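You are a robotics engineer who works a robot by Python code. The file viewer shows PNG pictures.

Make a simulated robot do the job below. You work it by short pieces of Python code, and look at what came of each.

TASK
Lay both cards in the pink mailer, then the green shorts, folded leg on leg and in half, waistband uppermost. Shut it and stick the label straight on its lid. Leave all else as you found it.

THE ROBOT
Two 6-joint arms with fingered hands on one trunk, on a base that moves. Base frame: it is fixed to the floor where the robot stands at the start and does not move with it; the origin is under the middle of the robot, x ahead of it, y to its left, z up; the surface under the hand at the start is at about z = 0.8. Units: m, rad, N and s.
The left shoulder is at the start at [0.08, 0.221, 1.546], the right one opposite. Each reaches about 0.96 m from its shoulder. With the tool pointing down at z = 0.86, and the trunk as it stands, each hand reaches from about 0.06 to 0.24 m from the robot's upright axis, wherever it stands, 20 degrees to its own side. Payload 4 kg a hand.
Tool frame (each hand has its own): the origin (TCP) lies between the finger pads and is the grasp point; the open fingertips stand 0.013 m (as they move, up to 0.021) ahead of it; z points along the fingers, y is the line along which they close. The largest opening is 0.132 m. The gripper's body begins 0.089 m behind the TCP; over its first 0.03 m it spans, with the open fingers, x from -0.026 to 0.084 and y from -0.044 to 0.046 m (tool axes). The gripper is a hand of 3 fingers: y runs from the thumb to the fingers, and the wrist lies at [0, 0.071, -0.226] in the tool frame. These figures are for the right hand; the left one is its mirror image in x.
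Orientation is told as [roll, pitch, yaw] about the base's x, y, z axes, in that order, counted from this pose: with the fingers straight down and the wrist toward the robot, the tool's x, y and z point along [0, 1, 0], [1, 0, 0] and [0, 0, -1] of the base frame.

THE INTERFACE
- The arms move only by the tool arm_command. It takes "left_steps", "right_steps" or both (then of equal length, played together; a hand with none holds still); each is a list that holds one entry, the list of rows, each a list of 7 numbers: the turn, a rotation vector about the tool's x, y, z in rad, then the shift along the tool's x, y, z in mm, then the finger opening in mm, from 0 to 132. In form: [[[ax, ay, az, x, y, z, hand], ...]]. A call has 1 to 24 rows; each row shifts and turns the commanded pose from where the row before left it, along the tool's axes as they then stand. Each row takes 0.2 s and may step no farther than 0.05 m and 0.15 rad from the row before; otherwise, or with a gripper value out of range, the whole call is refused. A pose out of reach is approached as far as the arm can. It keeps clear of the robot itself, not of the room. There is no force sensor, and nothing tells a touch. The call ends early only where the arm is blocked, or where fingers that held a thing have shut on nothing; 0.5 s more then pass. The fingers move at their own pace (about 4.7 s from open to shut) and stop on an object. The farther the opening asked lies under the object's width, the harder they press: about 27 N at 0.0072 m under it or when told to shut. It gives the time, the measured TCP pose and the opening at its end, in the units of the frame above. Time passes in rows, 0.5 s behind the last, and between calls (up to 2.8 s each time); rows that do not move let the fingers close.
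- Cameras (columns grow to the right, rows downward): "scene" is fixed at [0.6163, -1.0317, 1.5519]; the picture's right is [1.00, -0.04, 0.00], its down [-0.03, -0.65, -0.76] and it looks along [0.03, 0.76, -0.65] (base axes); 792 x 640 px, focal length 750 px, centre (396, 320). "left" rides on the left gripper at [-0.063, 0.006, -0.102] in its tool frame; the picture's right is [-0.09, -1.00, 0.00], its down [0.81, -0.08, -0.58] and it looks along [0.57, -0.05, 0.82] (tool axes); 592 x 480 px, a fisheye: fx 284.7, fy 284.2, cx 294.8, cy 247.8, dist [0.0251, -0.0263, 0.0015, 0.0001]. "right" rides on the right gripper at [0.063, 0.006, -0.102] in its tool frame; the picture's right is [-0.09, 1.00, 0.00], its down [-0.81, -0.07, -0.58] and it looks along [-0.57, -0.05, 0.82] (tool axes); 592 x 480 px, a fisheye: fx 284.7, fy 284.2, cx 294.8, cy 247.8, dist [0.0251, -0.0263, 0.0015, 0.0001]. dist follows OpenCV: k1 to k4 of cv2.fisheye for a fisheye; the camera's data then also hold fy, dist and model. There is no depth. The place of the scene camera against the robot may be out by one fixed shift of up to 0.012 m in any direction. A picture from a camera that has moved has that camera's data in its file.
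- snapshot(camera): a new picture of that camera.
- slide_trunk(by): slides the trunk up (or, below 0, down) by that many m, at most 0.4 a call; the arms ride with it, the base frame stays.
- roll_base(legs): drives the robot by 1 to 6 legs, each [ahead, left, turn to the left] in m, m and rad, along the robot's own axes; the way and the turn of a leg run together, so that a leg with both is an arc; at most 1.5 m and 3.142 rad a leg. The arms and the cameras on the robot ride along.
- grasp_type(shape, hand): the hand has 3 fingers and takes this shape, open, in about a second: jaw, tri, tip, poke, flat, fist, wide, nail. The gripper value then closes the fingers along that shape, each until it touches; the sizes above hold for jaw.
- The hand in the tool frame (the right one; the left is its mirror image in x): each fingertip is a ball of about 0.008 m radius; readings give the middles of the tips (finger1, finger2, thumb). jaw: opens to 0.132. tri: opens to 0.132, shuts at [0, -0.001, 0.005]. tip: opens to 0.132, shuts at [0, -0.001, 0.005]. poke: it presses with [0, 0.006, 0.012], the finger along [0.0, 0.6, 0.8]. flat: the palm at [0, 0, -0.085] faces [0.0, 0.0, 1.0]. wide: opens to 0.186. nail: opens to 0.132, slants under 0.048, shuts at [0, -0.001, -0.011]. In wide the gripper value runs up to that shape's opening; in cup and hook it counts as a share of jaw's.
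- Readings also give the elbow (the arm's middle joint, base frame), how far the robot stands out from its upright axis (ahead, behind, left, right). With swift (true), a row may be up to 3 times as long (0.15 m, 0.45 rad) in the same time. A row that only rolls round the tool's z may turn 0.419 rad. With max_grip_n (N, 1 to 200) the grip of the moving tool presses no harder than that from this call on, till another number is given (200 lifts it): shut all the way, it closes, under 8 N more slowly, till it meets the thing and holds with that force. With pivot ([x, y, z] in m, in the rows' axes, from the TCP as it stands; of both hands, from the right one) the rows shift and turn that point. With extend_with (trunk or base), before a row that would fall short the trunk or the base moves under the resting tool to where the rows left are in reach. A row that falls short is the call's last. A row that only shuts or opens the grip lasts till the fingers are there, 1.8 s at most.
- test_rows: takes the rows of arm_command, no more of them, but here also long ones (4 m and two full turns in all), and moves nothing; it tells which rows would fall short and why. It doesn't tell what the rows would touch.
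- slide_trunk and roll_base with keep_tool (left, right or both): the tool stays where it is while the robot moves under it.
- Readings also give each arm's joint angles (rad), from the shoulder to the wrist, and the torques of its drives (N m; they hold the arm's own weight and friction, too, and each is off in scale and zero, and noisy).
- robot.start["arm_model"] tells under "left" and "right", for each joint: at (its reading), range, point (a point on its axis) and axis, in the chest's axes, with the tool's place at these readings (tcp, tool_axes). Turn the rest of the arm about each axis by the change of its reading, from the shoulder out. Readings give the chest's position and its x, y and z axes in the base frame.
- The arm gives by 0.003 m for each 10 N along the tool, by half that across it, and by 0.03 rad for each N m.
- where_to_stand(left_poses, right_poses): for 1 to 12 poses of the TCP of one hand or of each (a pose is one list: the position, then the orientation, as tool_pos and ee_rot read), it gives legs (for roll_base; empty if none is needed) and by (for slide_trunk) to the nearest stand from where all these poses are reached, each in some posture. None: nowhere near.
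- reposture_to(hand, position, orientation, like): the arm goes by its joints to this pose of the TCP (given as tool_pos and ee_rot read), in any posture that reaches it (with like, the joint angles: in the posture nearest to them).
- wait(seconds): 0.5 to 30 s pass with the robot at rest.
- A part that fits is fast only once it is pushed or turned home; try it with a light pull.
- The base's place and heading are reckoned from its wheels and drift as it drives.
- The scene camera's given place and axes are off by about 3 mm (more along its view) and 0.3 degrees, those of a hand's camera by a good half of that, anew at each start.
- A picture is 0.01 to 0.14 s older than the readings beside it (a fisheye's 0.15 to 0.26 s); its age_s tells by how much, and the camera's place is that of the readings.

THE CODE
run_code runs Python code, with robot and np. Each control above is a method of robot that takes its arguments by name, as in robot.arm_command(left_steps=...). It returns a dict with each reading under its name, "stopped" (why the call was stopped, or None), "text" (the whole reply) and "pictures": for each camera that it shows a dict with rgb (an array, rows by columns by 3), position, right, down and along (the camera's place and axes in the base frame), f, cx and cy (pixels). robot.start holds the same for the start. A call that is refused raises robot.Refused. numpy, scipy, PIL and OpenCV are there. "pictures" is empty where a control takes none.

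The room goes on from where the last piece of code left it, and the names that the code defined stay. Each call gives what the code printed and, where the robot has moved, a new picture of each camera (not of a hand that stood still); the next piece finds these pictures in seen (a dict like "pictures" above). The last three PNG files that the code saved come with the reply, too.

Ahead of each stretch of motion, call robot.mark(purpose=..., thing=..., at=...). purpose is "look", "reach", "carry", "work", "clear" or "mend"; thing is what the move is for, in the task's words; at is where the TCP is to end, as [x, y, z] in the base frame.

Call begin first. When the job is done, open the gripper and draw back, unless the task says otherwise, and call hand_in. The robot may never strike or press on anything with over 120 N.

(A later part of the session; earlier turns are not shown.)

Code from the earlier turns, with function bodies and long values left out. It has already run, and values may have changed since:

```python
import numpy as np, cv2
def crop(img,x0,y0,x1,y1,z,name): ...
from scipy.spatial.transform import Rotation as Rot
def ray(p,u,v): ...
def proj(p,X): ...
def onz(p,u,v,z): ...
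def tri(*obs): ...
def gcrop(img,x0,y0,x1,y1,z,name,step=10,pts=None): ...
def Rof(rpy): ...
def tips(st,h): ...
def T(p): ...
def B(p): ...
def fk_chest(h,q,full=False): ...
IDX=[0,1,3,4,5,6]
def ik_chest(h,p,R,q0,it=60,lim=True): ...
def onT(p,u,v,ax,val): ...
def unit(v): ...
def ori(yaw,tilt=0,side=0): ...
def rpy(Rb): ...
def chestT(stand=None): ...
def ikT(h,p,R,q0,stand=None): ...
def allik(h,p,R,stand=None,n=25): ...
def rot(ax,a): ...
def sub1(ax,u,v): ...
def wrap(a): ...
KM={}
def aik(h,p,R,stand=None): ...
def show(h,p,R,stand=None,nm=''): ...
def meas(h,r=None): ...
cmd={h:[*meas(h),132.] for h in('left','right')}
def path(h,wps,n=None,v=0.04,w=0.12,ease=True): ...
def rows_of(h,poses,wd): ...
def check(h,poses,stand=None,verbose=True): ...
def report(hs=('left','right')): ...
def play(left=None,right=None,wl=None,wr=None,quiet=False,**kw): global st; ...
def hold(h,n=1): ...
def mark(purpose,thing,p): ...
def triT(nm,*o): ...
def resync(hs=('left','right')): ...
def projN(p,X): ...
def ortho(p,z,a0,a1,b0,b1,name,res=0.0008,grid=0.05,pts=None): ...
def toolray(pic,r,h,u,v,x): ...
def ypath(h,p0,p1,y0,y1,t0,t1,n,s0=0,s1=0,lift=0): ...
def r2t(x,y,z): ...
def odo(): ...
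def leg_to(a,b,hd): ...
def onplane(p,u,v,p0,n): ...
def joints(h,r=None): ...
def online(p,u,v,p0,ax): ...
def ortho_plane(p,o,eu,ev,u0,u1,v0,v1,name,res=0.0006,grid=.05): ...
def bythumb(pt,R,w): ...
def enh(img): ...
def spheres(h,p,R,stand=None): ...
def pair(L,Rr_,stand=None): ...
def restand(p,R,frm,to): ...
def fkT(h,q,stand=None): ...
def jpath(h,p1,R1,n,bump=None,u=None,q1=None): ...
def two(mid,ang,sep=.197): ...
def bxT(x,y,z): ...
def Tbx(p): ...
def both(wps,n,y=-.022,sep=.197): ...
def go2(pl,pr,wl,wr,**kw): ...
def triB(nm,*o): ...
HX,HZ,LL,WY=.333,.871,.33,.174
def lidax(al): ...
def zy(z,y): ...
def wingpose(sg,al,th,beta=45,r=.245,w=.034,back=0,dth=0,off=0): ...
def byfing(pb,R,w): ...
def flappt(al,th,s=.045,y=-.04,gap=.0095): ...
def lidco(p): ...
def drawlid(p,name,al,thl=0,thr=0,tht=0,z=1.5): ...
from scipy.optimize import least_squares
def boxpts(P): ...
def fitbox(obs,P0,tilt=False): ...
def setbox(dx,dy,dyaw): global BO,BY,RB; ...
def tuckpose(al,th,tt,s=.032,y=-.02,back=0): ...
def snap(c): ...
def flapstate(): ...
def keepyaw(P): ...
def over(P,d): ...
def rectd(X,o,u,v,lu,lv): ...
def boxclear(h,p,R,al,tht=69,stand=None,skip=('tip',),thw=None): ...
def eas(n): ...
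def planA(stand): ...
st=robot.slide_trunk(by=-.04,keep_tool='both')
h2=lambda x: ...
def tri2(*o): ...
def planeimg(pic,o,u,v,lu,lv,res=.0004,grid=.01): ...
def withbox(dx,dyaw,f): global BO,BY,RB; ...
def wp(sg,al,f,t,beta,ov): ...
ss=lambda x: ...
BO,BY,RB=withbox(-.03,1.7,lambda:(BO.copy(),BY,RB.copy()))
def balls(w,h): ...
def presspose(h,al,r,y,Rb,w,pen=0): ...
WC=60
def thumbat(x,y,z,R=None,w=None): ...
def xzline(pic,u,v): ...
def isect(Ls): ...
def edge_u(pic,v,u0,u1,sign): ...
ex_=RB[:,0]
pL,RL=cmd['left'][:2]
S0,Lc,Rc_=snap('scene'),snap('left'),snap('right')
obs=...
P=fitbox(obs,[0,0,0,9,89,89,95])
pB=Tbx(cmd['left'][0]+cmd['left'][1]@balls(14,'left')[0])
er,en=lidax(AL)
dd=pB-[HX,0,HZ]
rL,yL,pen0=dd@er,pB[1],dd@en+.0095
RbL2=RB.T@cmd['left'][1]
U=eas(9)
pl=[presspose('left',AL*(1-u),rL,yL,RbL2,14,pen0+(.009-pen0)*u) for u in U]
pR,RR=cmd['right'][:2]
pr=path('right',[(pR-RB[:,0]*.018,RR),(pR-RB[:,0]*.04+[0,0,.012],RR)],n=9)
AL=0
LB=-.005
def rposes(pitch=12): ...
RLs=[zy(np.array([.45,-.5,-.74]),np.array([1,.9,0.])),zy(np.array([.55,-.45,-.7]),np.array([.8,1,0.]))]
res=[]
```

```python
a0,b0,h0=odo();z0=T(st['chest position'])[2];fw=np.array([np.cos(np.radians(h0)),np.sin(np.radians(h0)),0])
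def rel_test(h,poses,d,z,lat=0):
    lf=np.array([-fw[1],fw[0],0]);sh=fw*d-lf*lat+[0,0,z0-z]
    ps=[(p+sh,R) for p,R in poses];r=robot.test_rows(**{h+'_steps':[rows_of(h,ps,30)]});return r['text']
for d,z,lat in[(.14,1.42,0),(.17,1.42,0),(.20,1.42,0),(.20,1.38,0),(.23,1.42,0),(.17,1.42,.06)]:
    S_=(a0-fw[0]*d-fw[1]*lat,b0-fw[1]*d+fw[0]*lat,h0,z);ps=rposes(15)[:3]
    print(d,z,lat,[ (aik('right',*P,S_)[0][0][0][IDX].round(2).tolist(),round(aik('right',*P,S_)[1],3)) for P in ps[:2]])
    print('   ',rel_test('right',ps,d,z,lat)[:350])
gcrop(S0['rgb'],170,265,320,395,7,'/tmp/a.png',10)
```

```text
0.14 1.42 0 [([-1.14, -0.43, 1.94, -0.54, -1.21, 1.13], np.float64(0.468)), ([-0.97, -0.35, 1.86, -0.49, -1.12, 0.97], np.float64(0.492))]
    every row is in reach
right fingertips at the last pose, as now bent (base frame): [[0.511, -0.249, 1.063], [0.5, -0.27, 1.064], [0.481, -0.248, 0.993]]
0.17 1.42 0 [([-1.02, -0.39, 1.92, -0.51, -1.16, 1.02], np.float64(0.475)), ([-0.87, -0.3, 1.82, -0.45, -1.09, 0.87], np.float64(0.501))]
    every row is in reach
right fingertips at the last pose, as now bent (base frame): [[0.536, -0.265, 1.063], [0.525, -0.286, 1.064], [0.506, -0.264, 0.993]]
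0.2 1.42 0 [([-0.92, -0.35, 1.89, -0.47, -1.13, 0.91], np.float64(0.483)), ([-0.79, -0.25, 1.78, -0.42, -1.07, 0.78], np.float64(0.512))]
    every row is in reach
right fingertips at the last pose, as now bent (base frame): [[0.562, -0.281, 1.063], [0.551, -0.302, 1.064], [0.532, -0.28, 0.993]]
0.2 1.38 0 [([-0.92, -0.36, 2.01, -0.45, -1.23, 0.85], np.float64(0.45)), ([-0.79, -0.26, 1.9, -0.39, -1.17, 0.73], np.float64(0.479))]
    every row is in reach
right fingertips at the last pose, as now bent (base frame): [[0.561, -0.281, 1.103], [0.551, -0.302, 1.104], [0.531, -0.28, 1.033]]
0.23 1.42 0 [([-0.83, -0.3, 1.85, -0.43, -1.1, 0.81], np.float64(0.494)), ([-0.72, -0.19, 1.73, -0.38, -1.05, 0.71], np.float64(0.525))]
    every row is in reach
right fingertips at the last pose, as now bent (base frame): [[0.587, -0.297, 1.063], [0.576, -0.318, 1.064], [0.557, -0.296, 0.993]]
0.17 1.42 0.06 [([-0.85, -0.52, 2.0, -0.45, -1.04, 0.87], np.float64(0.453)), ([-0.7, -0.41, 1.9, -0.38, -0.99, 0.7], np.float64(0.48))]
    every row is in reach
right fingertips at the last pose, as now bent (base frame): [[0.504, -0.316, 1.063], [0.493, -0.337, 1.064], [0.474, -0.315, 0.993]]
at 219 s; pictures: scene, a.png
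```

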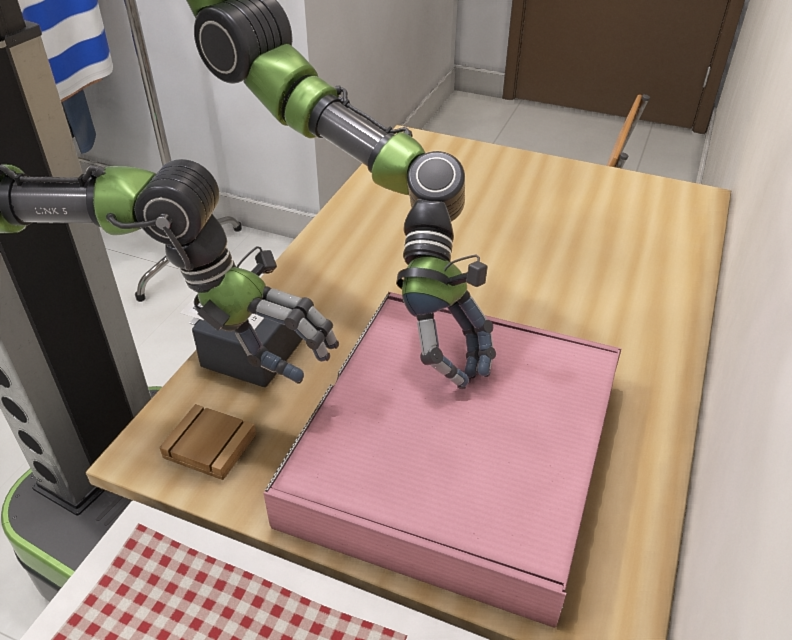

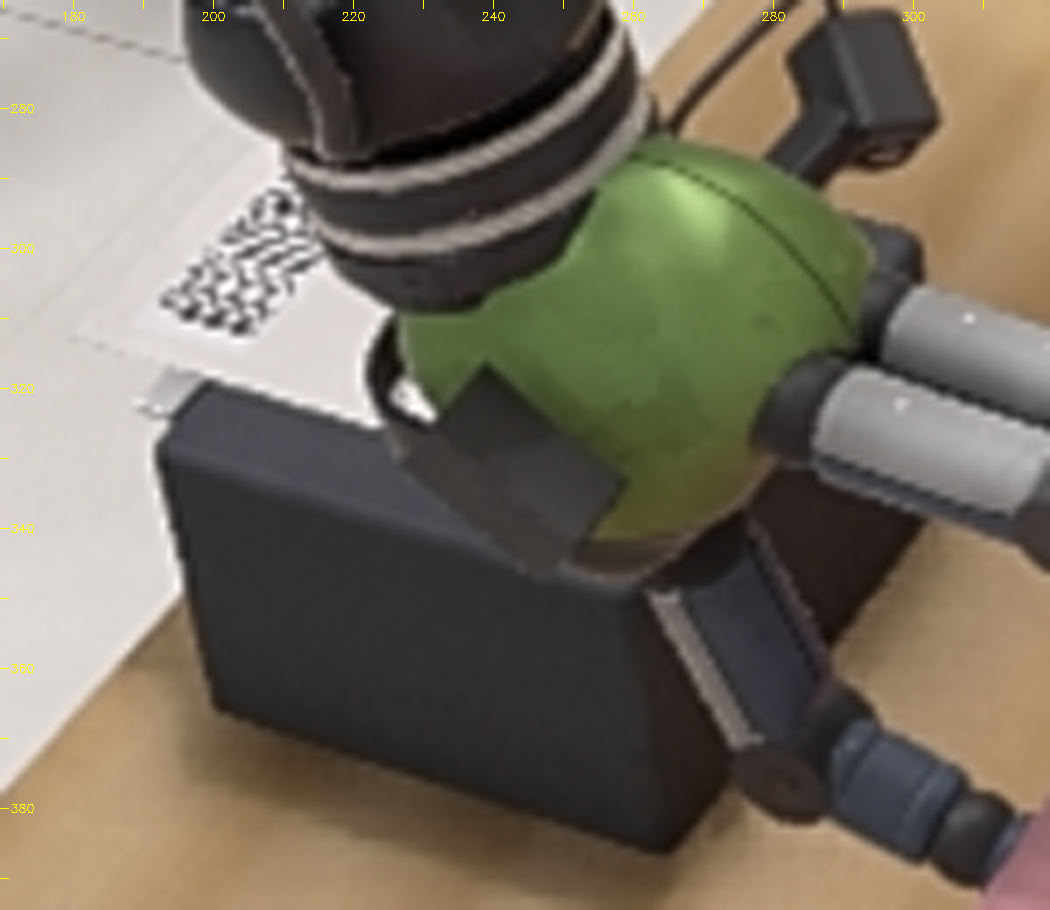

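```python
K=(-.05,.085,h0,z0);PS=(.18,.10,h0,z0)
for P_ in rposes(15)[:3]: show('right',*P_,K,'pick')
for P_ in rposes(15)[3:]: show('right',*P_,PS,'place')
dK=np.array([K[0]-a0,K[1]-b0,0]);print(dK,leg_to(*K[:3]))
pRt=np.array([.365,LB,.955])-dK;RP=ori(0,-75)
pr=path('right',[(np.array([.60,-.095,.955]),ori(0,-63)),(pRt,RP)],n=8)
pL,RL=cmd['left'][:2]
pl=path('left',[(pL+[0,0,.035],RL),(pL+[-.025,.085,.10],RL)],n=8)
print(rel_test('right',[(np.array([.365,LB,.955]),RP)]+rposes(15)[:3],.185,z0,.04)[:200])
print([min(v[0] for v in boxclear('right',*P_,0,tht=90,skip=()).values()) for P_ in pr])
mark('clear','mailer lid',pl[-1][0])
ok=go2(pl,pr,[14]*8,list(np.linspace(WC,36,8)))
if ok:
    mark('reach','label',np.array([.365,LB,.955]))
    st=robot.roll_base(legs=[leg_to(*K[:3])]);resync();report();print(odo())
    gcrop(snap('scene')['rgb'],240,440,600,640,3,'/tmp/b.png',20)
```

```text
pick r q [-0.86 -0.38  1.63 -0.54 -0.85  1.01] m 0.77 D 0.547 elb [-0.07 -0.21  1.15] wr [ 0.16 -0.    1.01]
pick r q [-0.72 -0.27  1.52 -0.47 -0.78  0.86] m 0.88 D 0.572 elb [-0.05 -0.18  1.14] wr [ 0.21 -0.    1.  ]
pick r q [-0.7  -0.32  1.82 -0.31 -1.08  0.66] m 0.74 D 0.500 elb [-0.06 -0.19  1.14] wr [ 0.22 -0.    1.08]
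place r q [-0.26 -0.05  1.65 -0.05 -1.17  0.11] m 0.83 D 0.542 elb [ 0.26 -0.13  1.13] wr [ 0.6  -0.08  1.11]
place r q [-0.23  0.2   1.34 -0.   -1.51  0.08] m 0.50 D 0.610 elb [ 0.35 -0.12  1.15] wr [ 0.69 -0.08  1.1 ]
[-0.179   0.0621  0.    ] [-0.1853591947038092, 0.03938692121062725, 0.0]
every row is in reach
right fingertips at the last pose, as now bent (base frame): [[0.528, -0.307, 0.972], [0.517, -0.328, 0.973], [0.498, -0.306, 0.902]]
[0.049, 0.063, 0.065, 0.062, 0.056, 0.051, 0.048, 0.047]
left n 8 min margin 0.64 maxD 0.676 min elbow z 1.15 max dq 0.09 j6 range -1.37 -1.05 end [ 0.05  0.22  1.44  1.   -1.37  1.  ]
right n 8 min margin 0.64 maxD 0.511 min elbow z 1.13 max dq 0.12 j6 range -1.37 -1.02 end [-0.83 -0.43  1.9  -0.45 -1.02  0.85]
clear 0.113
left p [0.7948 0.0623 0.9849] err [-1.1  0.8  0.1] roterr [ 0.001 -0.     0.007] w 0.0133 q [ 0.06  0.21  1.47  1.   -1.38  1.  ] tq [0.7, 14.13, 1.19, 9.59, 0.56, 0.33, -0.14]
right p [ 0.5449 -0.0668  0.9542] err [ 0.9  0.3 -0.8] roterr [0.003 0.001 0.002] w 0.0356 q [-0.84 -0.43  1.9  -0.45 -1.03  0.86] tq [-1.23, 2.22, 1.15, 6.82, -0.46, 0.44, 0.12]
t 221.4 stopped None chest [0.132 0.022 1.511]
left p [0.6196 0.1218 0.9843] err [0. 0. 0.] roterr [0. 0. 0.] w 0.0133 q [ 0.05  0.21  1.46  1.   -1.38  1.  ] tq [0.37, 14.09, 1.2, 9.47, 0.6, 0.31, -0.12]
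right p [ 0.369  -0.0067  0.9532] err [0. 0. 0.] roterr [0. 0. 0.] w 0.0359 q [-0.84 -0.43  1.9  -0.45 -1.03  0.86] tq [-1.34, 2.27, 1.04, 7.1, -0.4, 0.33, 0.08]
t 223.8 stopped None chest [-0.043  0.082  1.511]
(np.float64(-0.046868114800463316), np.float64(0.08086952340066432), np.float64(-7.257523865865345))
at 224 s; pictures: scene, right, left, b.png
```

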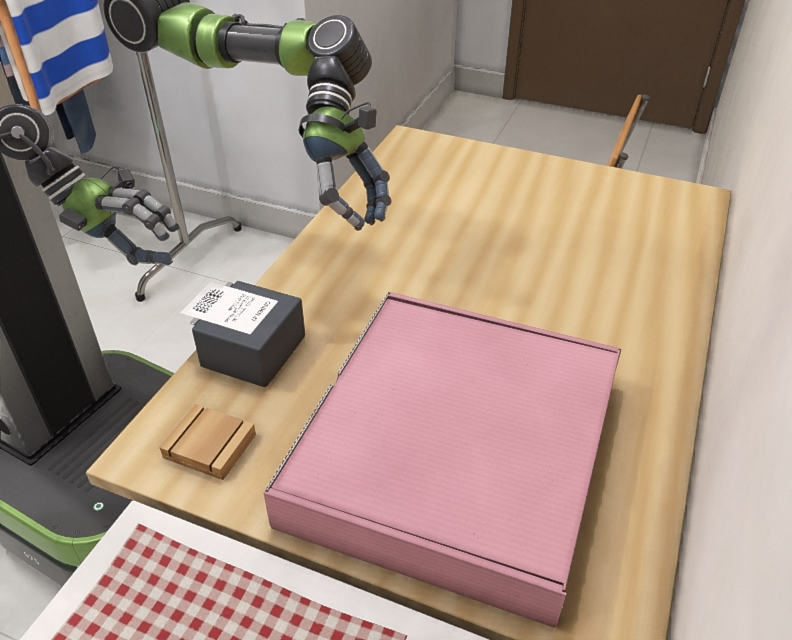

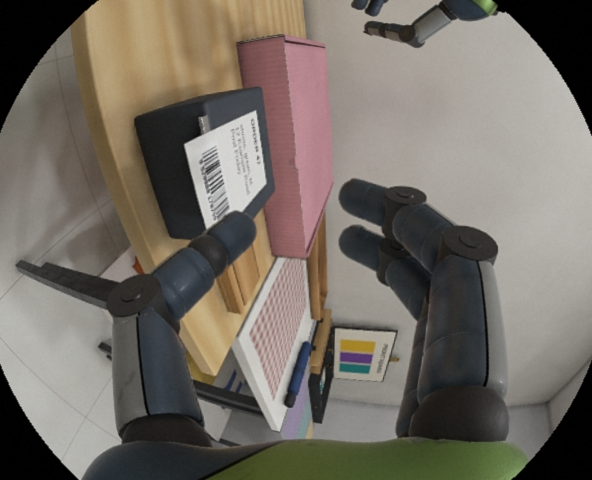

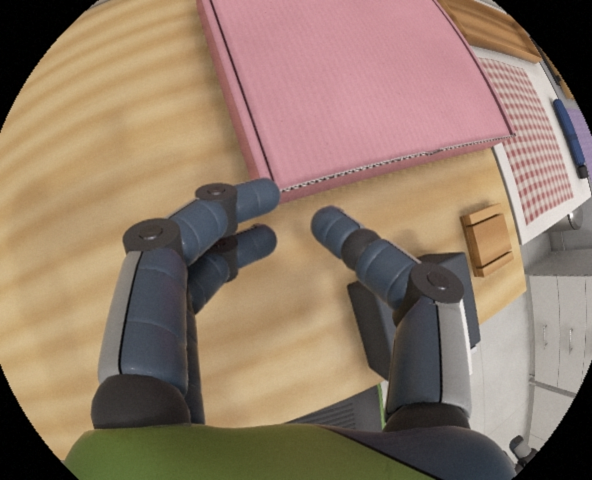

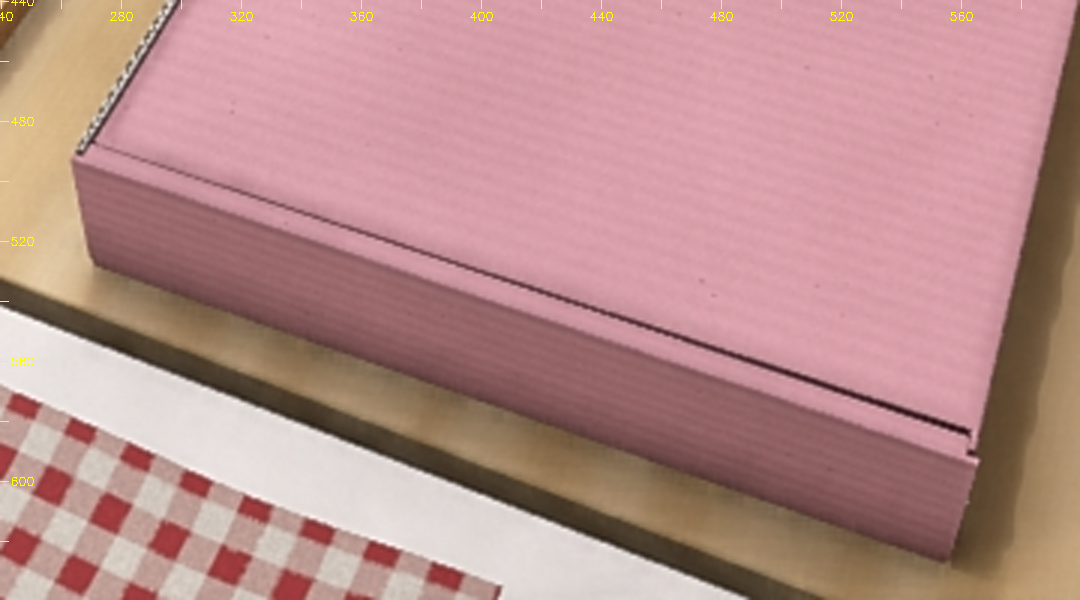

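```python
S0,Rc_=snap('scene'),snap('right');RcA=Rc_
gcrop(S0['rgb'],170,265,320,395,7,'/tmp/a.png',10);gcrop(Rc_['rgb'],125,75,290,250,6,'/tmp/b.png',10)
```

```text
at 224 s; pictures: a.png, b.png
```

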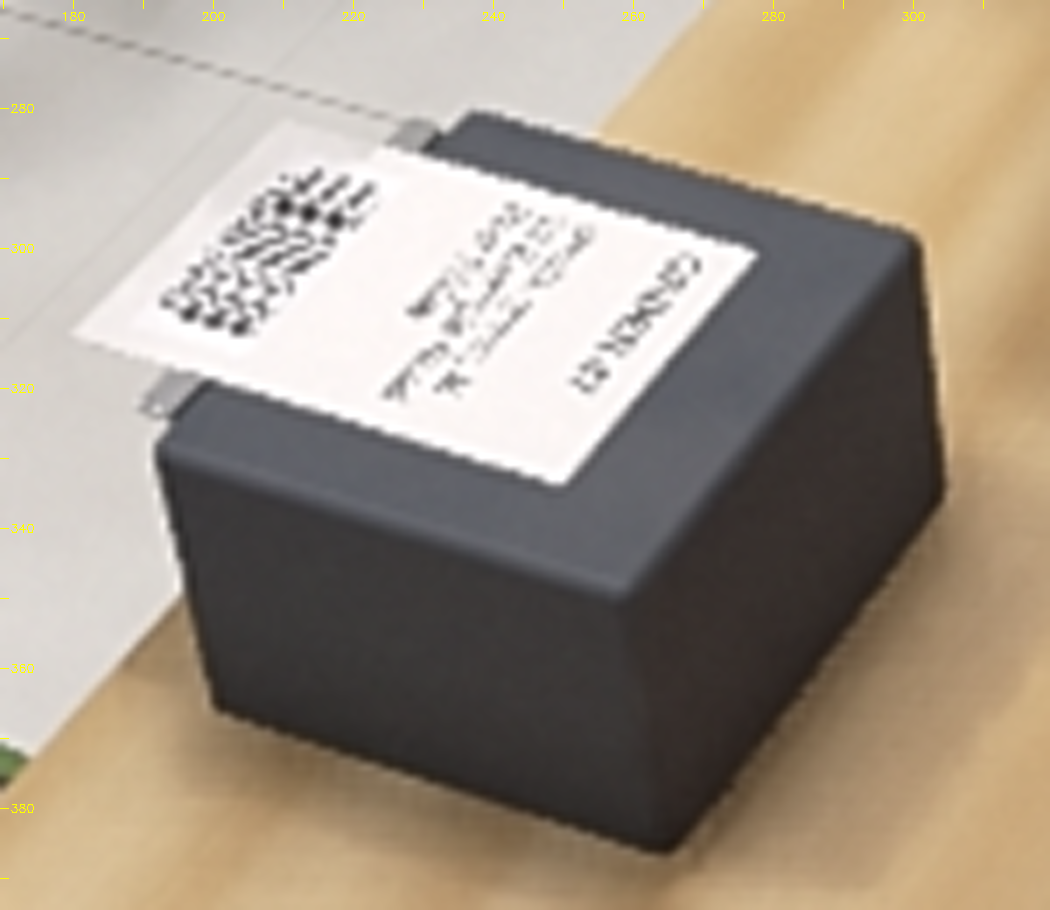

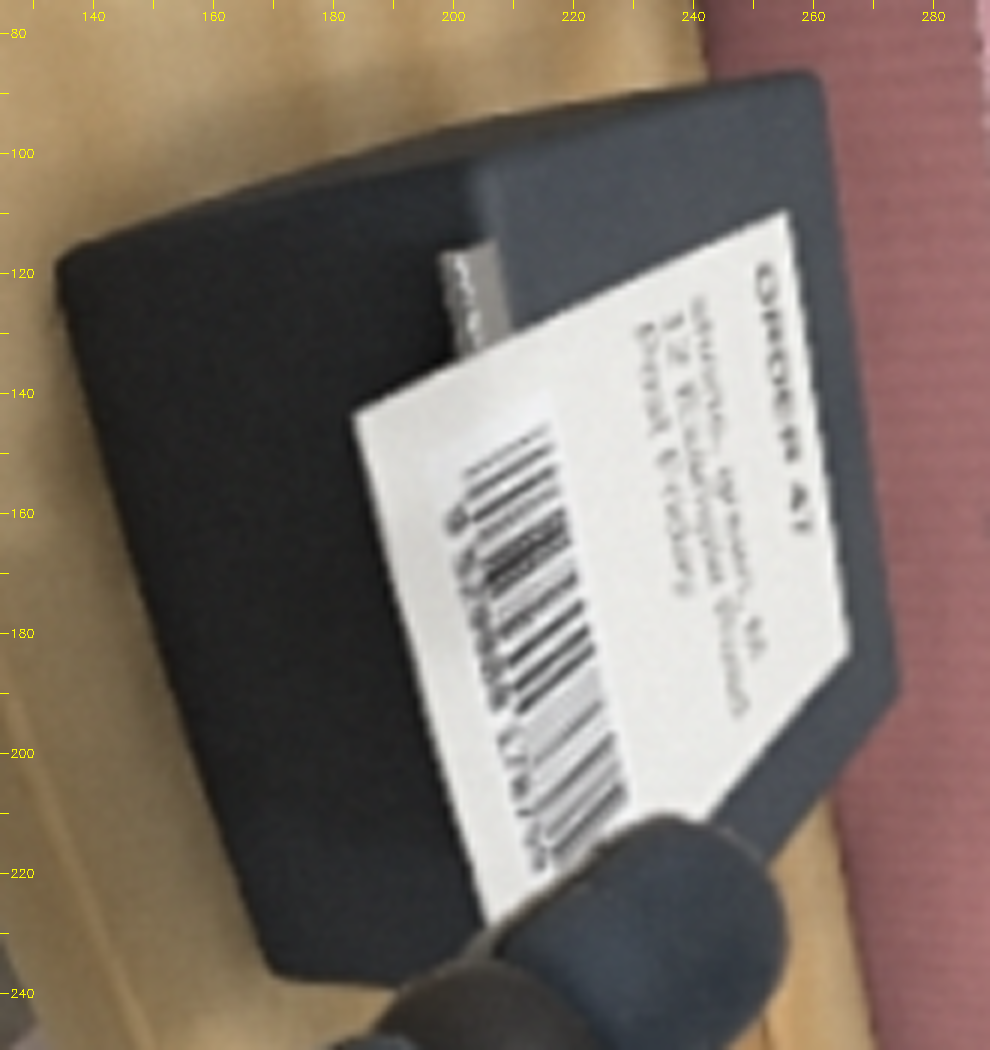

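```python
sA=lambda x,y:(170+x/7-.5,265+y/7-.5);rB=lambda x,y:(125+x/6-.5,75+y/6-.5)
def tri_r(*o):
    X=tri2(*o);res=[]
    for pic,u,v in o:
        c,d=ray(pic,u,v);e=B(X)-c;res.append(round(np.linalg.norm(e-d*(e@d))*1000,1))
    return X.round(4),res
for nm,s,r in[('nearL',(284,117),(353,414)),('farL',(758,252),(786,210)),('farR',(562,486),(851,651)),('lipL',(408,120),(440,253))]:
    print(nm,tri_r((S0,*sA(*s)),(Rc_,*rB(*r))),'hand only z=.868',onT(Rc_,*rB(*r),2,.868).round(4),'scene only',onT(S0,*sA(*s),2,.868).round(4))
print('nearR scene',onT(S0,*sA(70,334),2,.868).round(4),'near edge hand',onT(Rc_,*rB(487,925),2,.868).round(4),'lipR',onT(S0,*sA(138,408),2,.867).round(4))
for k,u,v in[('FL',239,41),('FR',300,256),]: print(k,onT(Rc_,u,v,2,.869).round(4))
print(bxT(0,.188,.869),bxT(0,-.188,.869))
# thumb tip as the scene camera sees it, against the reading
print([proj(S0,t).round(1) for t in tips(st,'right')]);gcrop(S0['rgb'],120,190,200,280,10,'/tmp/a.png',10,[proj(S0,t) for t in tips(st,'right')])
```

```text
nearL (array([0.4112, 0.0237, 0.8751]), [np.float64(0.2), np.float64(0.2)]) hand only z=.868 [0.4199 0.0215 0.868 ] scene only [0.4051 0.0312 0.868 ]
farL (array([0.525 , 0.0232, 0.8754]), [np.float64(0.7), np.float64(0.7)]) hand only z=.868 [0.5431 0.0215 0.868 ] scene only [0.5199 0.03   0.868 ]
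farR (array([ 0.5252, -0.0536,  0.8754]), [np.float64(0.7), np.float64(0.7)]) hand only z=.868 [ 0.5431 -0.0605  0.868 ] scene only [ 0.5199 -0.0476  0.868 ]
lipL (array([0.4343, 0.0353, 0.8733]), [np.float64(0.3), np.float64(0.3)]) hand only z=.868 [0.4423 0.0346 0.868 ] scene only [0.4299 0.0404 0.868 ]
nearR scene [ 0.4046 -0.0457  0.868 ] near edge hand [ 0.4193 -0.0431  0.868 ] lipR [ 0.4295 -0.0588  0.867 ]
FL [0.5247 0.092  0.869 ]
FR [ 0.6316 -0.2283  0.869 ]
[0.6588 0.1075 0.869 ] [ 0.6696 -0.2684  0.869 ]
[array([171.8, 225. ]), array([160.9, 233.6]), array([164.6, 257.5])]
at 224 s; pictures: a.png
```

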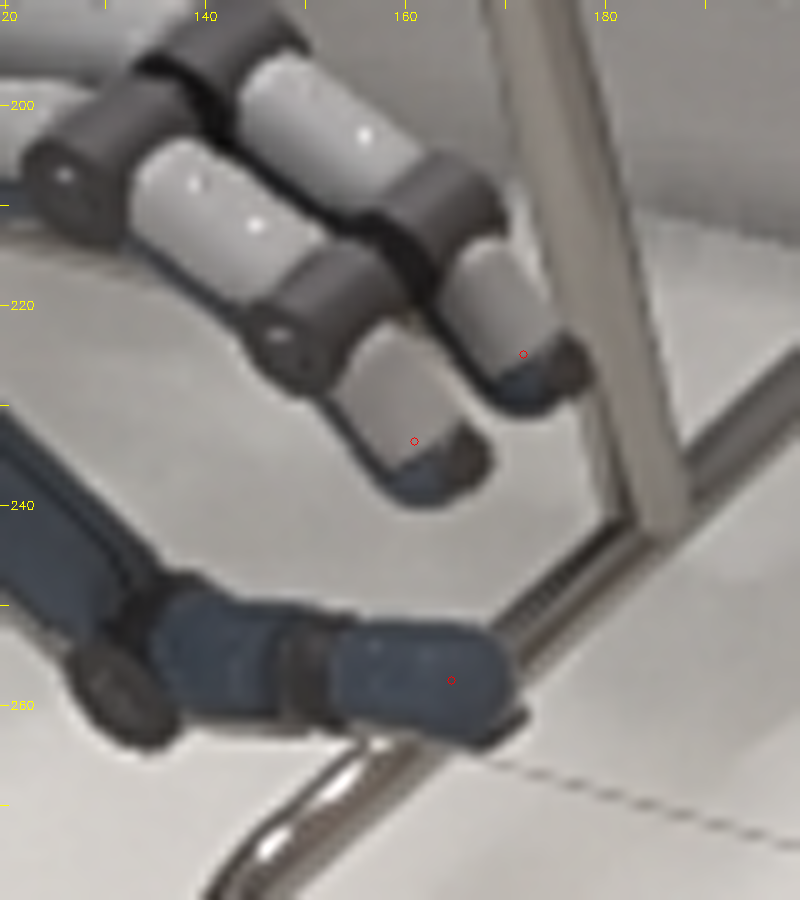

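```python
print('block check',onT(S0,*sA(215,712),2,.8).round(4),onT(S0,*sA(160,447),2,.873).round(4))
LB=-.015;RG=ori(0,-82);G=np.array([.4215,LB,.8752])-RG[:,2]*.0045
pr=path('right',[(np.array([.372,LB+.002,.905]),ori(0,-79)),(np.array([.388,LB,.878]),RG),(G,RG)],v=.022,w=.08)
n=len(pr);pr+=[pr[-1]]*2;wr=[36]*(n-2)+[30,24,0,0]
check('right',pr);print([p.round(3).tolist() for p,R in pr])
mark('reach','label',G)
r=robot.test_rows(right_steps=[rows_of('right',pr,wr)]);print(r['text'][:80])
if 'fall short' not in r['text']: play(right=pr,wr=wr,max_grip_n=10)
gcrop(snap('scene')['rgb'],130,245,320,395,6,'/tmp/a.png',10)
```

```text
block check [ 0.443  -0.0723  0.8   ] [ 0.445  -0.0723  0.873 ]
right n 9 min margin 0.70 maxD 0.585 min elbow z 1.14 max dq 0.11 j6 range -0.99 -0.65 end [-0.71 -0.27  1.46 -0.65 -0.65  1.  ]
[[0.369, -0.008, 0.945], [0.37, -0.01, 0.929], [0.371, -0.013, 0.909], [0.378, -0.014, 0.888], [0.393, -0.015, 0.877], [0.408, -0.015, 0.876], [0.417, -0.015, 0.876], [0.417, -0.015, 0.876], [0.417, -0.015, 0.876]]
every row is in reach
right fingertips at the last pose, as now bent (base frame
right p [ 0.4171 -0.0152  0.8766] err [ 0.  -0.2  0.8] roterr [-0.002  0.     0.001] w 0.0 q [-0.71 -0.28  1.47 -0.66 -0.65  1.01] tq [-1.51, 3.23, 0.6, 5.45, -0.2, 0.14, 0.11]
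t 227.6 stopped None chest [-0.044  0.083  1.511]
at 228 s; pictures: scene, right, a.png
```

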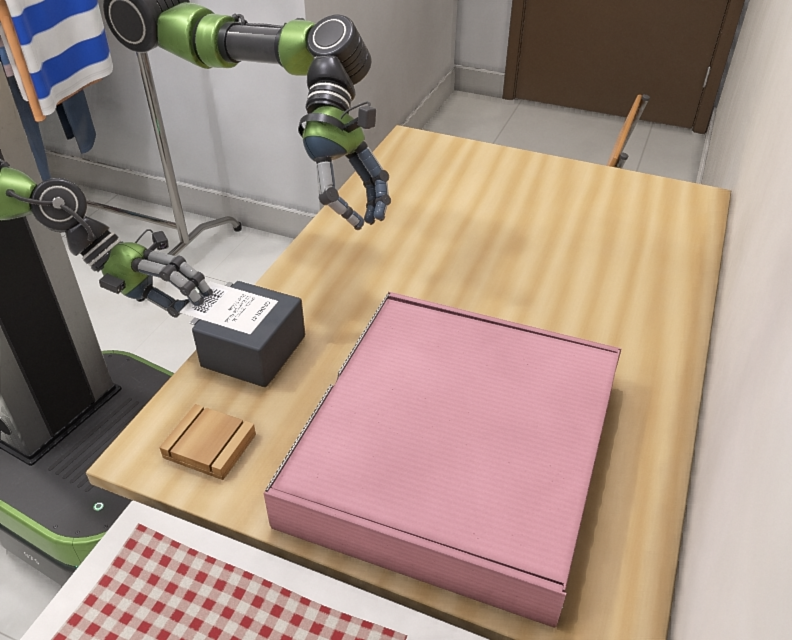

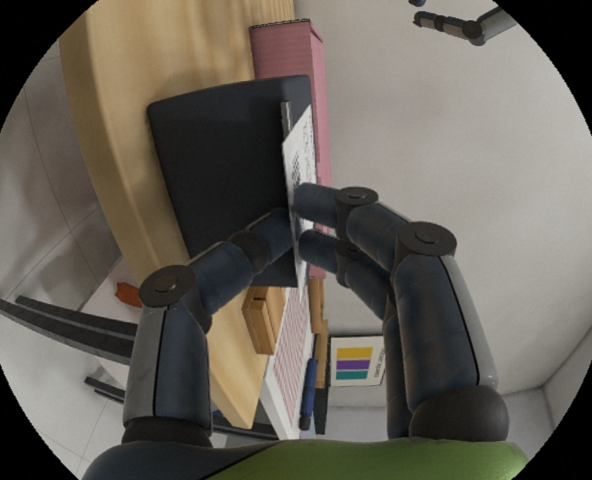

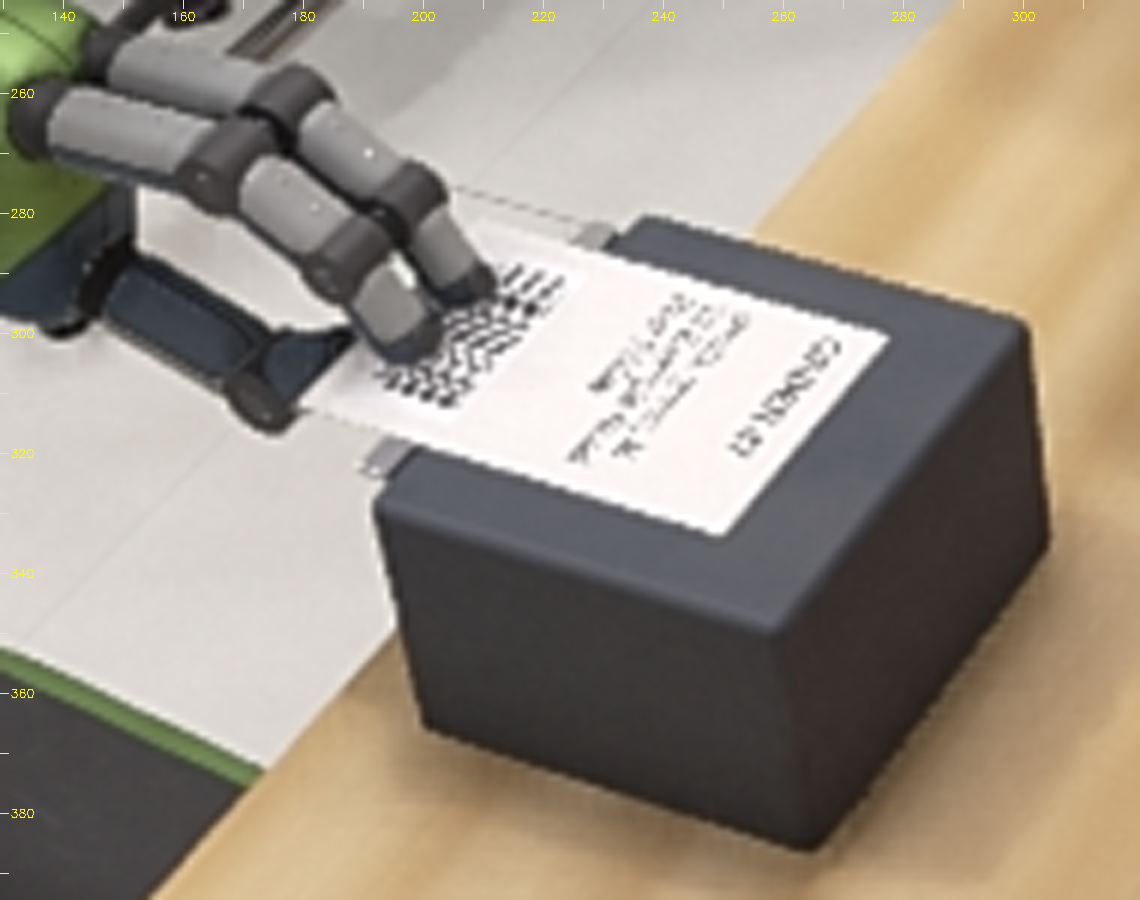

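```python
pr=path('right',[(G+[-.003,0,.015],RG),(G+[-.004,0,.09],RG)],v=.016)
mark('carry','label',pr[-1][0]);play(right=pr,wr=0,max_grip_n=10)
gcrop(snap('scene')['rgb'],110,195,320,395,5,'/tmp/a.png',10)
```

```text
right p [ 0.412  -0.015   0.9661] err [-1.   0.   0.3] roterr [0.    0.    0.001] w 0.0 q [-0.72 -0.38  1.82 -0.52 -0.87  0.82] tq [-1.11, 3.1, 1.04, 6.8, -0.31, 0.39, 0.04]
t 229.7 stopped None chest [-0.045  0.083  1.511]
at 230 s; pictures: scene, right, a.png
```

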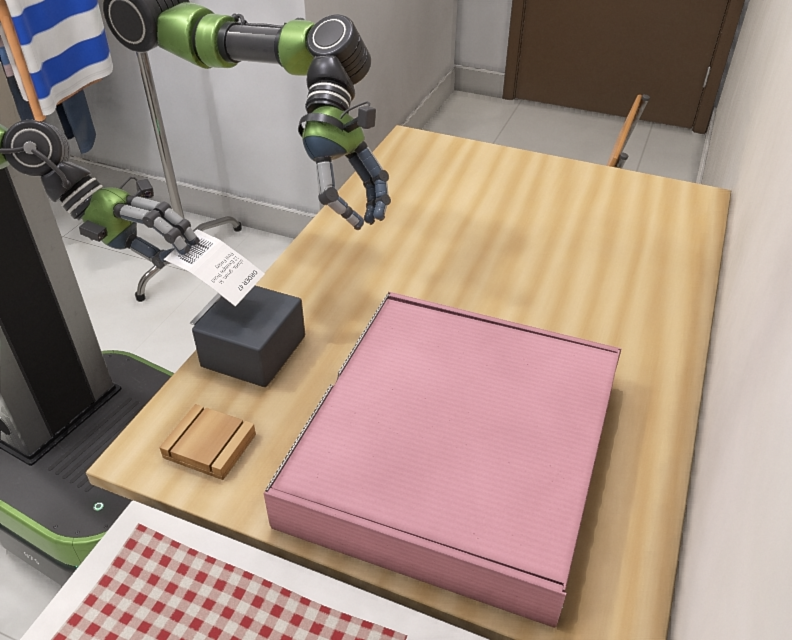

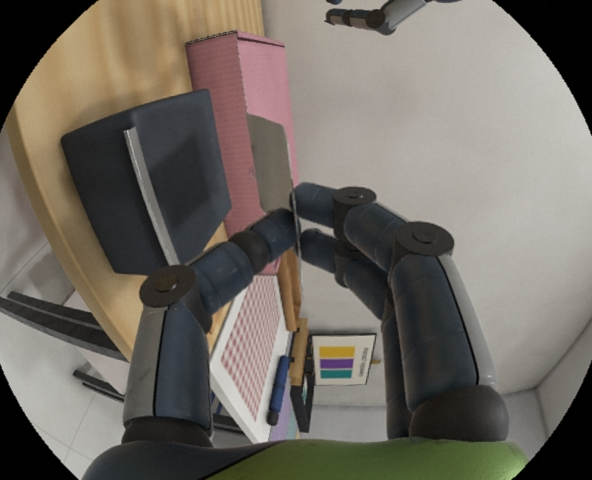

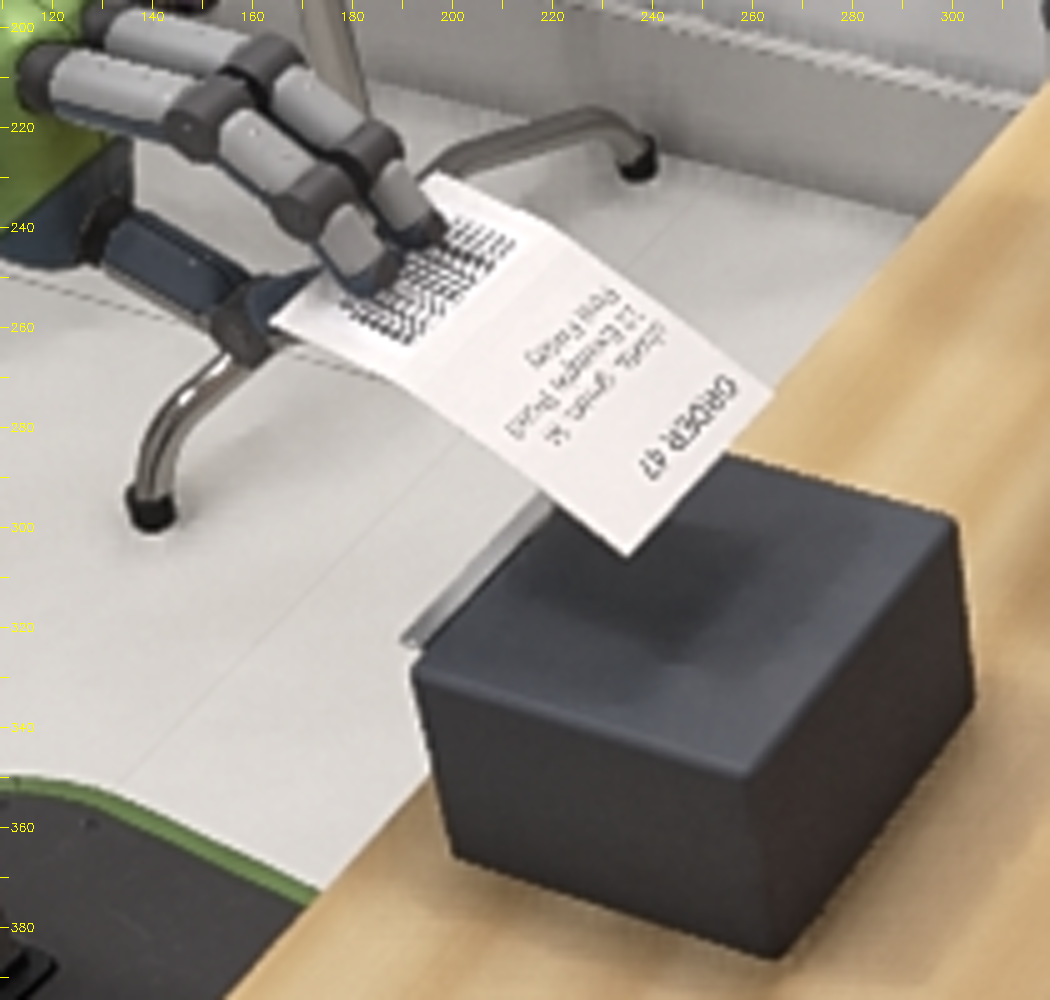

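```python
S0,Rc_=snap('scene'),snap('right');s5=lambda x,y:(110+x/5-.5,195+y/5-.5)
pT,RT_=meas('right');tool=lambda X:(RT_.T@(X-pT)).round(4)
X,res=tri_r((S0,*s5(774,396)),(Rc_,246.5,113.5));print('farL',X,res,tool(X))
X,res=tri_r((S0,*s5(243,330)),(Rc_,166,286));print('thumb knuckle (rough)',tool(X),res)
def labpts(p,R,ang,s0=.0105,yaw=0,dx=0):
    """corner pairs (left,right) of the label's 3 strips; ang = slopes relative to tool z"""
    R=R@rot([0,1,0],np.radians(yaw));c=p+R@[dx,0,.0045];x=R[:,0];d=lambda a:R[:,2]*np.cos(np.radians(a))-R[:,1]*np.sin(np.radians(a))
    P=[c-d(ang[0])*s0]
    for a in ang: P.append(P[-1]+d(a)*.038)
    return [(q+x*.0385,q-x*.0385) for q in P]
def fitlab(obs,p,R,P0):
    def f(P):
        L=labpts(p,R,P[:3],P[3],P[4],P[5]);r=[]
        for pic,i,j,u,v in obs:
            o,d=ray(pic,u,v);e=B(L[i][j])-o;r+=list((e-d*(e@d))*1000)
        return np.array(r)
    s=least_squares(f,P0,x_scale=[1,1,1,.001,1,.001]);print('label fit',s.x.round(4),np.linalg.norm(s.fun.reshape(-1,3),axis=1).round(1));return s.x
obs=[(S0,0,0,*s5(436,170)),(S0,0,1,*s5(270,321)),(S0,1,0,*s5(550,220)),(S0,1,1,*s5(391,382)),(S0,3,0,*s5(774,396)),(S0,3,1,*s5(627,558)),(Rc_,3,0,246.5,113.5)]
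LF=fitlab(obs,pT,RT_,[0,17,22,.0105,0,0])
# left pressing orientation
PS=(.18,.10,odo()[2],1.511)
def rplace(x,h,phi): 
    R=ori(BY,-90+phi);return bxT(x,0,.872+h)-R[:,2]*.0045,R
Rf=rplace(.1275,.030,35);best=[]
for az in range(-100,-19,10):
  for el in(45,52,60,68):
    for ro in range(-180,180,15):
        z=np.array([np.cos(np.radians(el))*np.cos(np.radians(az)),np.cos(np.radians(el))*np.sin(np.radians(az)),-np.sin(np.radians(el))])
        Rb=zy(z,np.array([0,0,1.]))@rot([0,0,1],np.radians(ro));Pq=presspose('left',0,HX-.205,0,Rb,14)
        cl,ml,mr,Dl,Dr=pair(Pq,Rf,PS)
        if Dl>.70 or ml<.25: continue
        Sx,rad,*_=spheres('left',*Pq,PS);lo=min((Sx[:-1,2]-rad[:-1]).min(),(Pq[0]+Pq[1]@[0,-.045,-.045])[2]-.012,(Pq[0]+Pq[1]@[0,.045,-.04])[2]-.02)-.872
        if lo>.008: best.append((round(cl,3),az,el,ro,round(ml,2),round(Dl,3),round(lo,3),round(np.degrees(Rot.from_matrix(Pq[1].T@cmd['left'][1]).magnitude())),((balls(14,'left')@Rb.T)[:,2]*1000).round(0).tolist()))
best.sort(key=lambda b:-b[0])
for b in [b for b in best if b[7]<60][:16]: print(b)
```

```text
farL [0.5105 0.0208 0.9209] [np.float64(0.8), np.float64(0.8)] [ 0.0357 -0.0311  0.1038]
thumb knuckle (rough) [ 0.0001 -0.0441 -0.0396] [np.float64(4.7), np.float64(4.7)]
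label fit [ 3.5884 22.8593 22.8595  0.0092 -0.5589 -0.0013] [0.4 1.  1.5 0.7 1.  0.5 0.8]
at 230 s; pictures: none, as the robot has not moved
```

```python
print(len(best),best[:5]);print(PS,Rf[0]);show('right',*Rf,PS);Pq=presspose('left',0,HX-.205,0,RbL2,14);show('left',*Pq,PS);print(pair(Pq,Rf,PS))
def search(PS,xs=.205):
  best=[]
  for az in range(-90,-19,10):
    for el in(40,46,52,60,68):
      for ro in range(-180,180,15):
        z=np.array([np.cos(np.radians(el))*np.cos(np.radians(az)),np.cos(np.radians(el))*np.sin(np.radians(az)),-np.sin(np.radians(el))])
        Rb=zy(z,np.array([0,0,1.]))@rot([0,0,1],np.radians(ro));Pq=presspose('left',0,HX-xs,0,Rb,14)
        ang=round(np.degrees(Rot.from_matrix(Pq[1].T@cmd['left'][1]).magnitude()))
        if ang>70: continue
        cl,ml,mr,Dl,Dr=pair(Pq,Rf,PS)
        if Dl>.705 or ml<.2: continue
        lo=min((Pq[0]+Pq[1]@[0,-.05,-.04])[2]-.012,min((Pq[0]+Pq[1]@[s*.012,.05,-.04])[2] for s in(1,-1))-.012,(Pq[0]+Pq[1]@[-.07,0,-.105])[2]-.025)-.872
        if lo>.006: best.append((round(float(cl),3),az,el,ro,round(float(ml),2),round(float(Dl),3),round(float(lo),3),ang,((balls(14,'left')@Rb.T)[:,2]*1000).round(0).tolist()))
  best.sort(key=lambda b:-b[0]);return best
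for PS_ in[(.18,.10,-7.2,1.511),(.20,.11,-12,1.511),(.18,.10,-7.2,1.45)]:
    print(PS_)
    for b in search(PS_)[:8]: print('  ',b)
```

```text
2 [(np.float64(0.001), -70, 45, 60, np.float64(0.68), np.float64(0.698), np.float64(0.02), 170, [9.0, -6.0, -8.0]), (np.float64(-0.005), -60, 45, 60, np.float64(0.68), np.float64(0.698), np.float64(0.02), 178, [9.0, -6.0, -8.0])]
(0.18, 0.1, np.float64(-7.257523865865345), 1.511) [ 0.788  -0.0769  0.9046]
 r q [-0.24  0.09  1.45 -0.02 -1.28  0.09] m 0.73 D 0.588 elb [ 0.31 -0.12  1.14] wr [ 0.64 -0.08  1.09]
 l q [-0.37  0.61  0.56  1.21 -0.77  0.72] m 0.52 D 0.710 elb [0.51 0.19 1.23] wr [0.77 0.05 1.06]
(np.float64(-0.018872002753955924), np.float64(0.5238644291859256), np.float64(0.7311597715405009), np.float64(0.710242827090401), np.float64(0.5882210976688289))
(0.18, 0.1, -7.2, 1.511)
   (0.003, -30, 60, -165, 0.63, 0.703, 0.019, 66, [-13.0, -10.0, 4.0])
   (-0.004, -30, 60, -150, 0.6, 0.705, 0.02, 51, [-14.0, -8.0, 3.0])
   (-0.004, -20, 60, -150, 0.63, 0.703, 0.02, 60, [-14.0, -8.0, 3.0])
   (-0.012, -20, 60, -135, 0.6, 0.705, 0.023, 45, [-14.0, -5.0, 2.0])
   (-0.013, -30, 52, -165, 0.23, 0.702, 0.011, 65, [-15.0, -11.0, 6.0])
   (-0.017, -20, 46, -60, 0.62, 0.704, 0.016, 34, [-6.0, 9.0, -8.0])
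   (-0.018, -30, 52, -150, 0.63, 0.702, 0.013, 50, [-16.0, -8.0, 5.0])
   (-0.021, -30, 52, -135, 0.61, 0.704, 0.017, 35, [-16.0, -5.0, 4.0])
(0.2, 0.11, -12, 1.511)
   (0.03, -60, 68, -180, 0.66, 0.7, 0.025, 58, [-10.0, -10.0, 2.0])
   (0.027, -50, 68, -180, 0.76, 0.691, 0.025, 66, [-10.0, -10.0, 2.0])
   (0.025, -80, 68, 165, 0.6, 0.705, 0.026, 58, [-9.0, -11.0, 2.0])
   (0.025, -60, 60, -180, 0.7, 0.696, 0.018, 58, [-12.0, -12.0, 5.0])
   (0.023, -60, 52, -180, 0.67, 0.699, 0.01, 59, [-13.0, -13.0, 7.0])
   (0.021, -60, 60, -165, 0.62, 0.703, 0.019, 44, [-13.0, -10.0, 4.0])
   (0.02, -60, 52, -165, 0.6, 0.705, 0.011, 45, [-15.0, -11.0, 6.0])
   (0.02, -50, 68, -165, 0.7, 0.696, 0.026, 52, [-11.0, -9.0, 2.0])
(0.18, 0.1, -7.2, 1.45)
   (0.034, -70, 52, -180, 0.63, 0.702, 0.01, 54, [-13.0, -13.0, 7.0])
   (0.034, -70, 68, -180, 0.61, 0.704, 0.025, 52, [-10.0, -10.0, 2.0])
   (0.033, -70, 60, -180, 0.65, 0.701, 0.018, 52, [-12.0, -12.0, 5.0])
   (0.03, -60, 68, -180, 0.76, 0.691, 0.025, 58, [-10.0, -10.0, 2.0])
   (0.029, -90, 60, 150, 0.62, 0.704, 0.02, 67, [-8.0, -14.0, 3.0])
   (0.027, -90, 68, 150, 0.62, 0.703, 0.027, 65, [-7.0, -12.0, 1.0])
   (0.027, -80, 52, 165, 0.68, 0.698, 0.011, 62, [-11.0, -15.0, 6.0])
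   (0.027, -50, 68, -180, 0.65, 0.68, 0.025, 66, [-10.0, -10.0, 2.0])
at 230 s; pictures: none, as the robot has not moved
```

```python
PS=(.21,.14,-15,1.511)
for b in search(PS)[:6]: print('  ',b)
show('right',*Rf,PS);print(leg_to(*PS[:3]))
mark('carry','label',np.array([.652,-.017,.966]))
st=robot.roll_base(legs=[leg_to(*PS[:3])]);resync();report();print(odo())
```

```text
(0.033, -70, 60, -180, 0.6, 0.705, 0.018, 52, [-12.0, -12.0, 5.0])
   (0.03, -60, 68, -180, 0.72, 0.695, 0.025, 58, [-10.0, -10.0, 2.0])
   (0.027, -80, 52, 165, 0.6, 0.705, 0.011, 62, [-11.0, -15.0, 6.0])
   (0.027, -50, 68, -180, 0.7, 0.687, 0.025, 66, [-10.0, -10.0, 2.0])
   (0.026, -80, 60, 165, 0.67, 0.7, 0.019, 60, [-10.0, -13.0, 4.0])
   (0.025, -80, 68, 165, 0.66, 0.7, 0.026, 58, [-9.0, -11.0, 2.0])
 r q [-0.3   0.08  1.45 -0.   -1.28  0.01] m 0.73 D 0.587 elb [ 0.3  -0.09  1.14] wr [ 0.64 -0.08  1.09]
[0.24080807703398643, 0.10767977270070372, -0.13513170079773187]
left p [0.8697 0.0896 0.9853] err [0. 0. 0.] roterr [0. 0. 0.] w 0.0133 q [ 0.06  0.21  1.47  1.   -1.38  1.  ] tq [0.25, 15.29, 1.05, 9.12, 0.63, 0.5, -0.22]
right p [ 0.6468 -0.017   0.9666] err [0. 0. 0.] roterr [0. 0. 0.] w 0.0 q [-0.73 -0.38  1.82 -0.52 -0.87  0.82] tq [-0.48, 4.26, 0.62, 6.25, -0.28, 0.56, -0.03]
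t 232.4 stopped None chest [0.208 0.143 1.511]
(np.float64(0.20511868914050221), np.float64(0.14717616439247908), np.float64(-14.992454100131459))
at 232 s; pictures: scene, right, left
```

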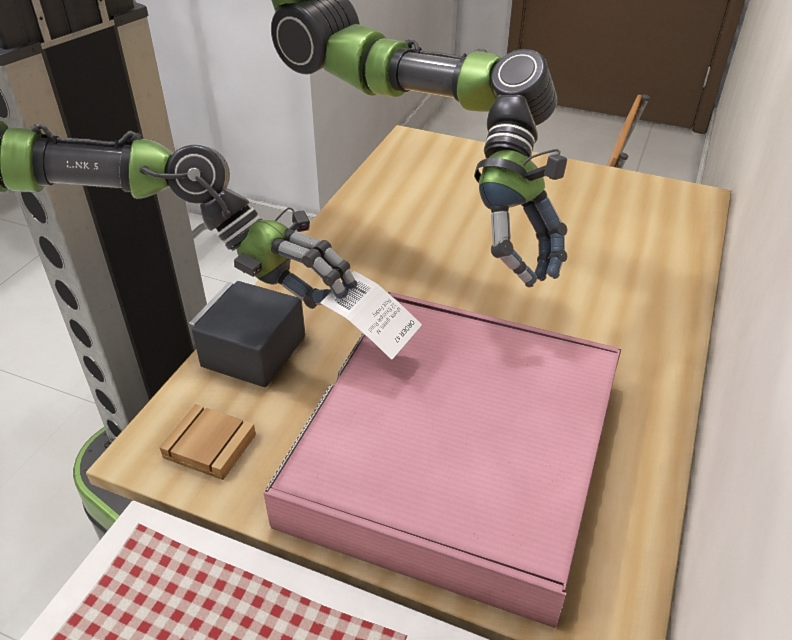

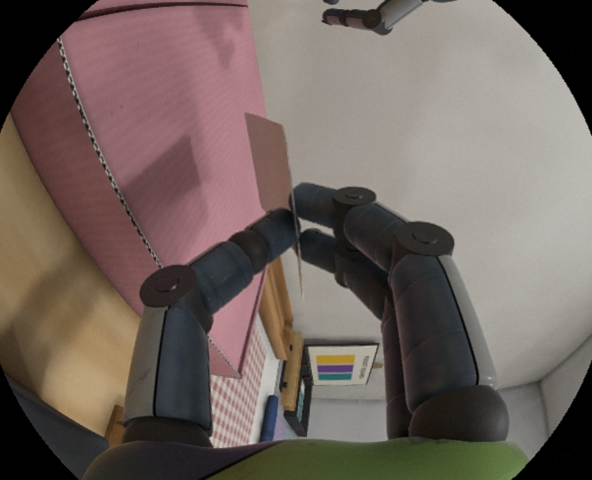

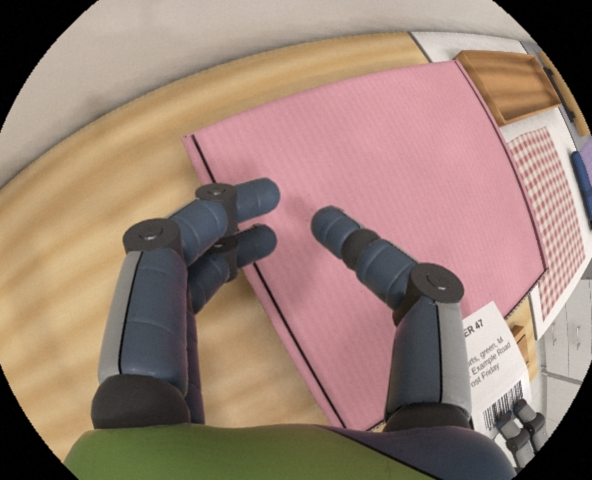

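```python
S0,Lc,Rc_=snap('scene'),snap('left'),snap('right');pT,RT_=meas('right')
obsS=[(S0,'FL',388,292.5),(S0,'BR',566,592),(S0,'BL',620.5,349.5),(S0,'FRb',270,528),(S0,'BRb',556,627),(S0,'FR',264,492)]
obsH=[(Rc_,'FR',240,378),(Lc,'BL',182,137),(Lc,'BR',459,60),(Lc,'FR',548,270)]
P1=fitbox(obsS,[0,0,0,0,89,89,95]);P2=fitbox(obsH,[0,0,0,0,89,89,95])
gcrop(S0['rgb'],300,255,440,370,8,'/tmp/a.png',10);drawlid(Lc,'/tmp/b.png',0,89,89,90,2);drawlid(Rc_,'/tmp/c.png',0,89,89,90,2)
print([(proj(S0,B(a)).round(1),proj(S0,B(b)).round(1)) for a,b in labpts(pT,RT_,LF[:3],*LF[3:])])
print([(proj(Lc,B(a)).round(1),proj(Lc,B(b)).round(1)) for a,b in labpts(pT,RT_,LF[:3],*LF[3:])])
```

```text
fit dx,dy,dyaw,al,thl,thr,tht [ 0.0002 -0.0004 -0.1048  0.     89.     89.     95.    ] res mm [0.7 1.3 2.1 0.7 0.6 0.6]
fit dx,dy,dyaw,al,thl,thr,tht [-0.0012  0.0025 -0.1918  0.     89.     89.     95.    ] res mm [1.1 1.  2.2 0.6]
[(array([353.2, 269. ]), array([318.6, 301.6])), (array([377.8, 282.8]), array([344.2, 316.4])), (array([399.7, 302.9]), array([367.3, 337.6])), (array([421.7, 323. ]), array([390.4, 358.8]))]
[(array([479.5, 450. ]), array([533.6, 401.6])), (array([474.2, 416. ]), array([529.7, 368.8])), (array([456.5, 376.5]), array([513.7, 334.7])), (array([436.5, 335.8]), array([495.3, 300.5]))]
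at 232 s; pictures: a.png, b.png, c.png
```

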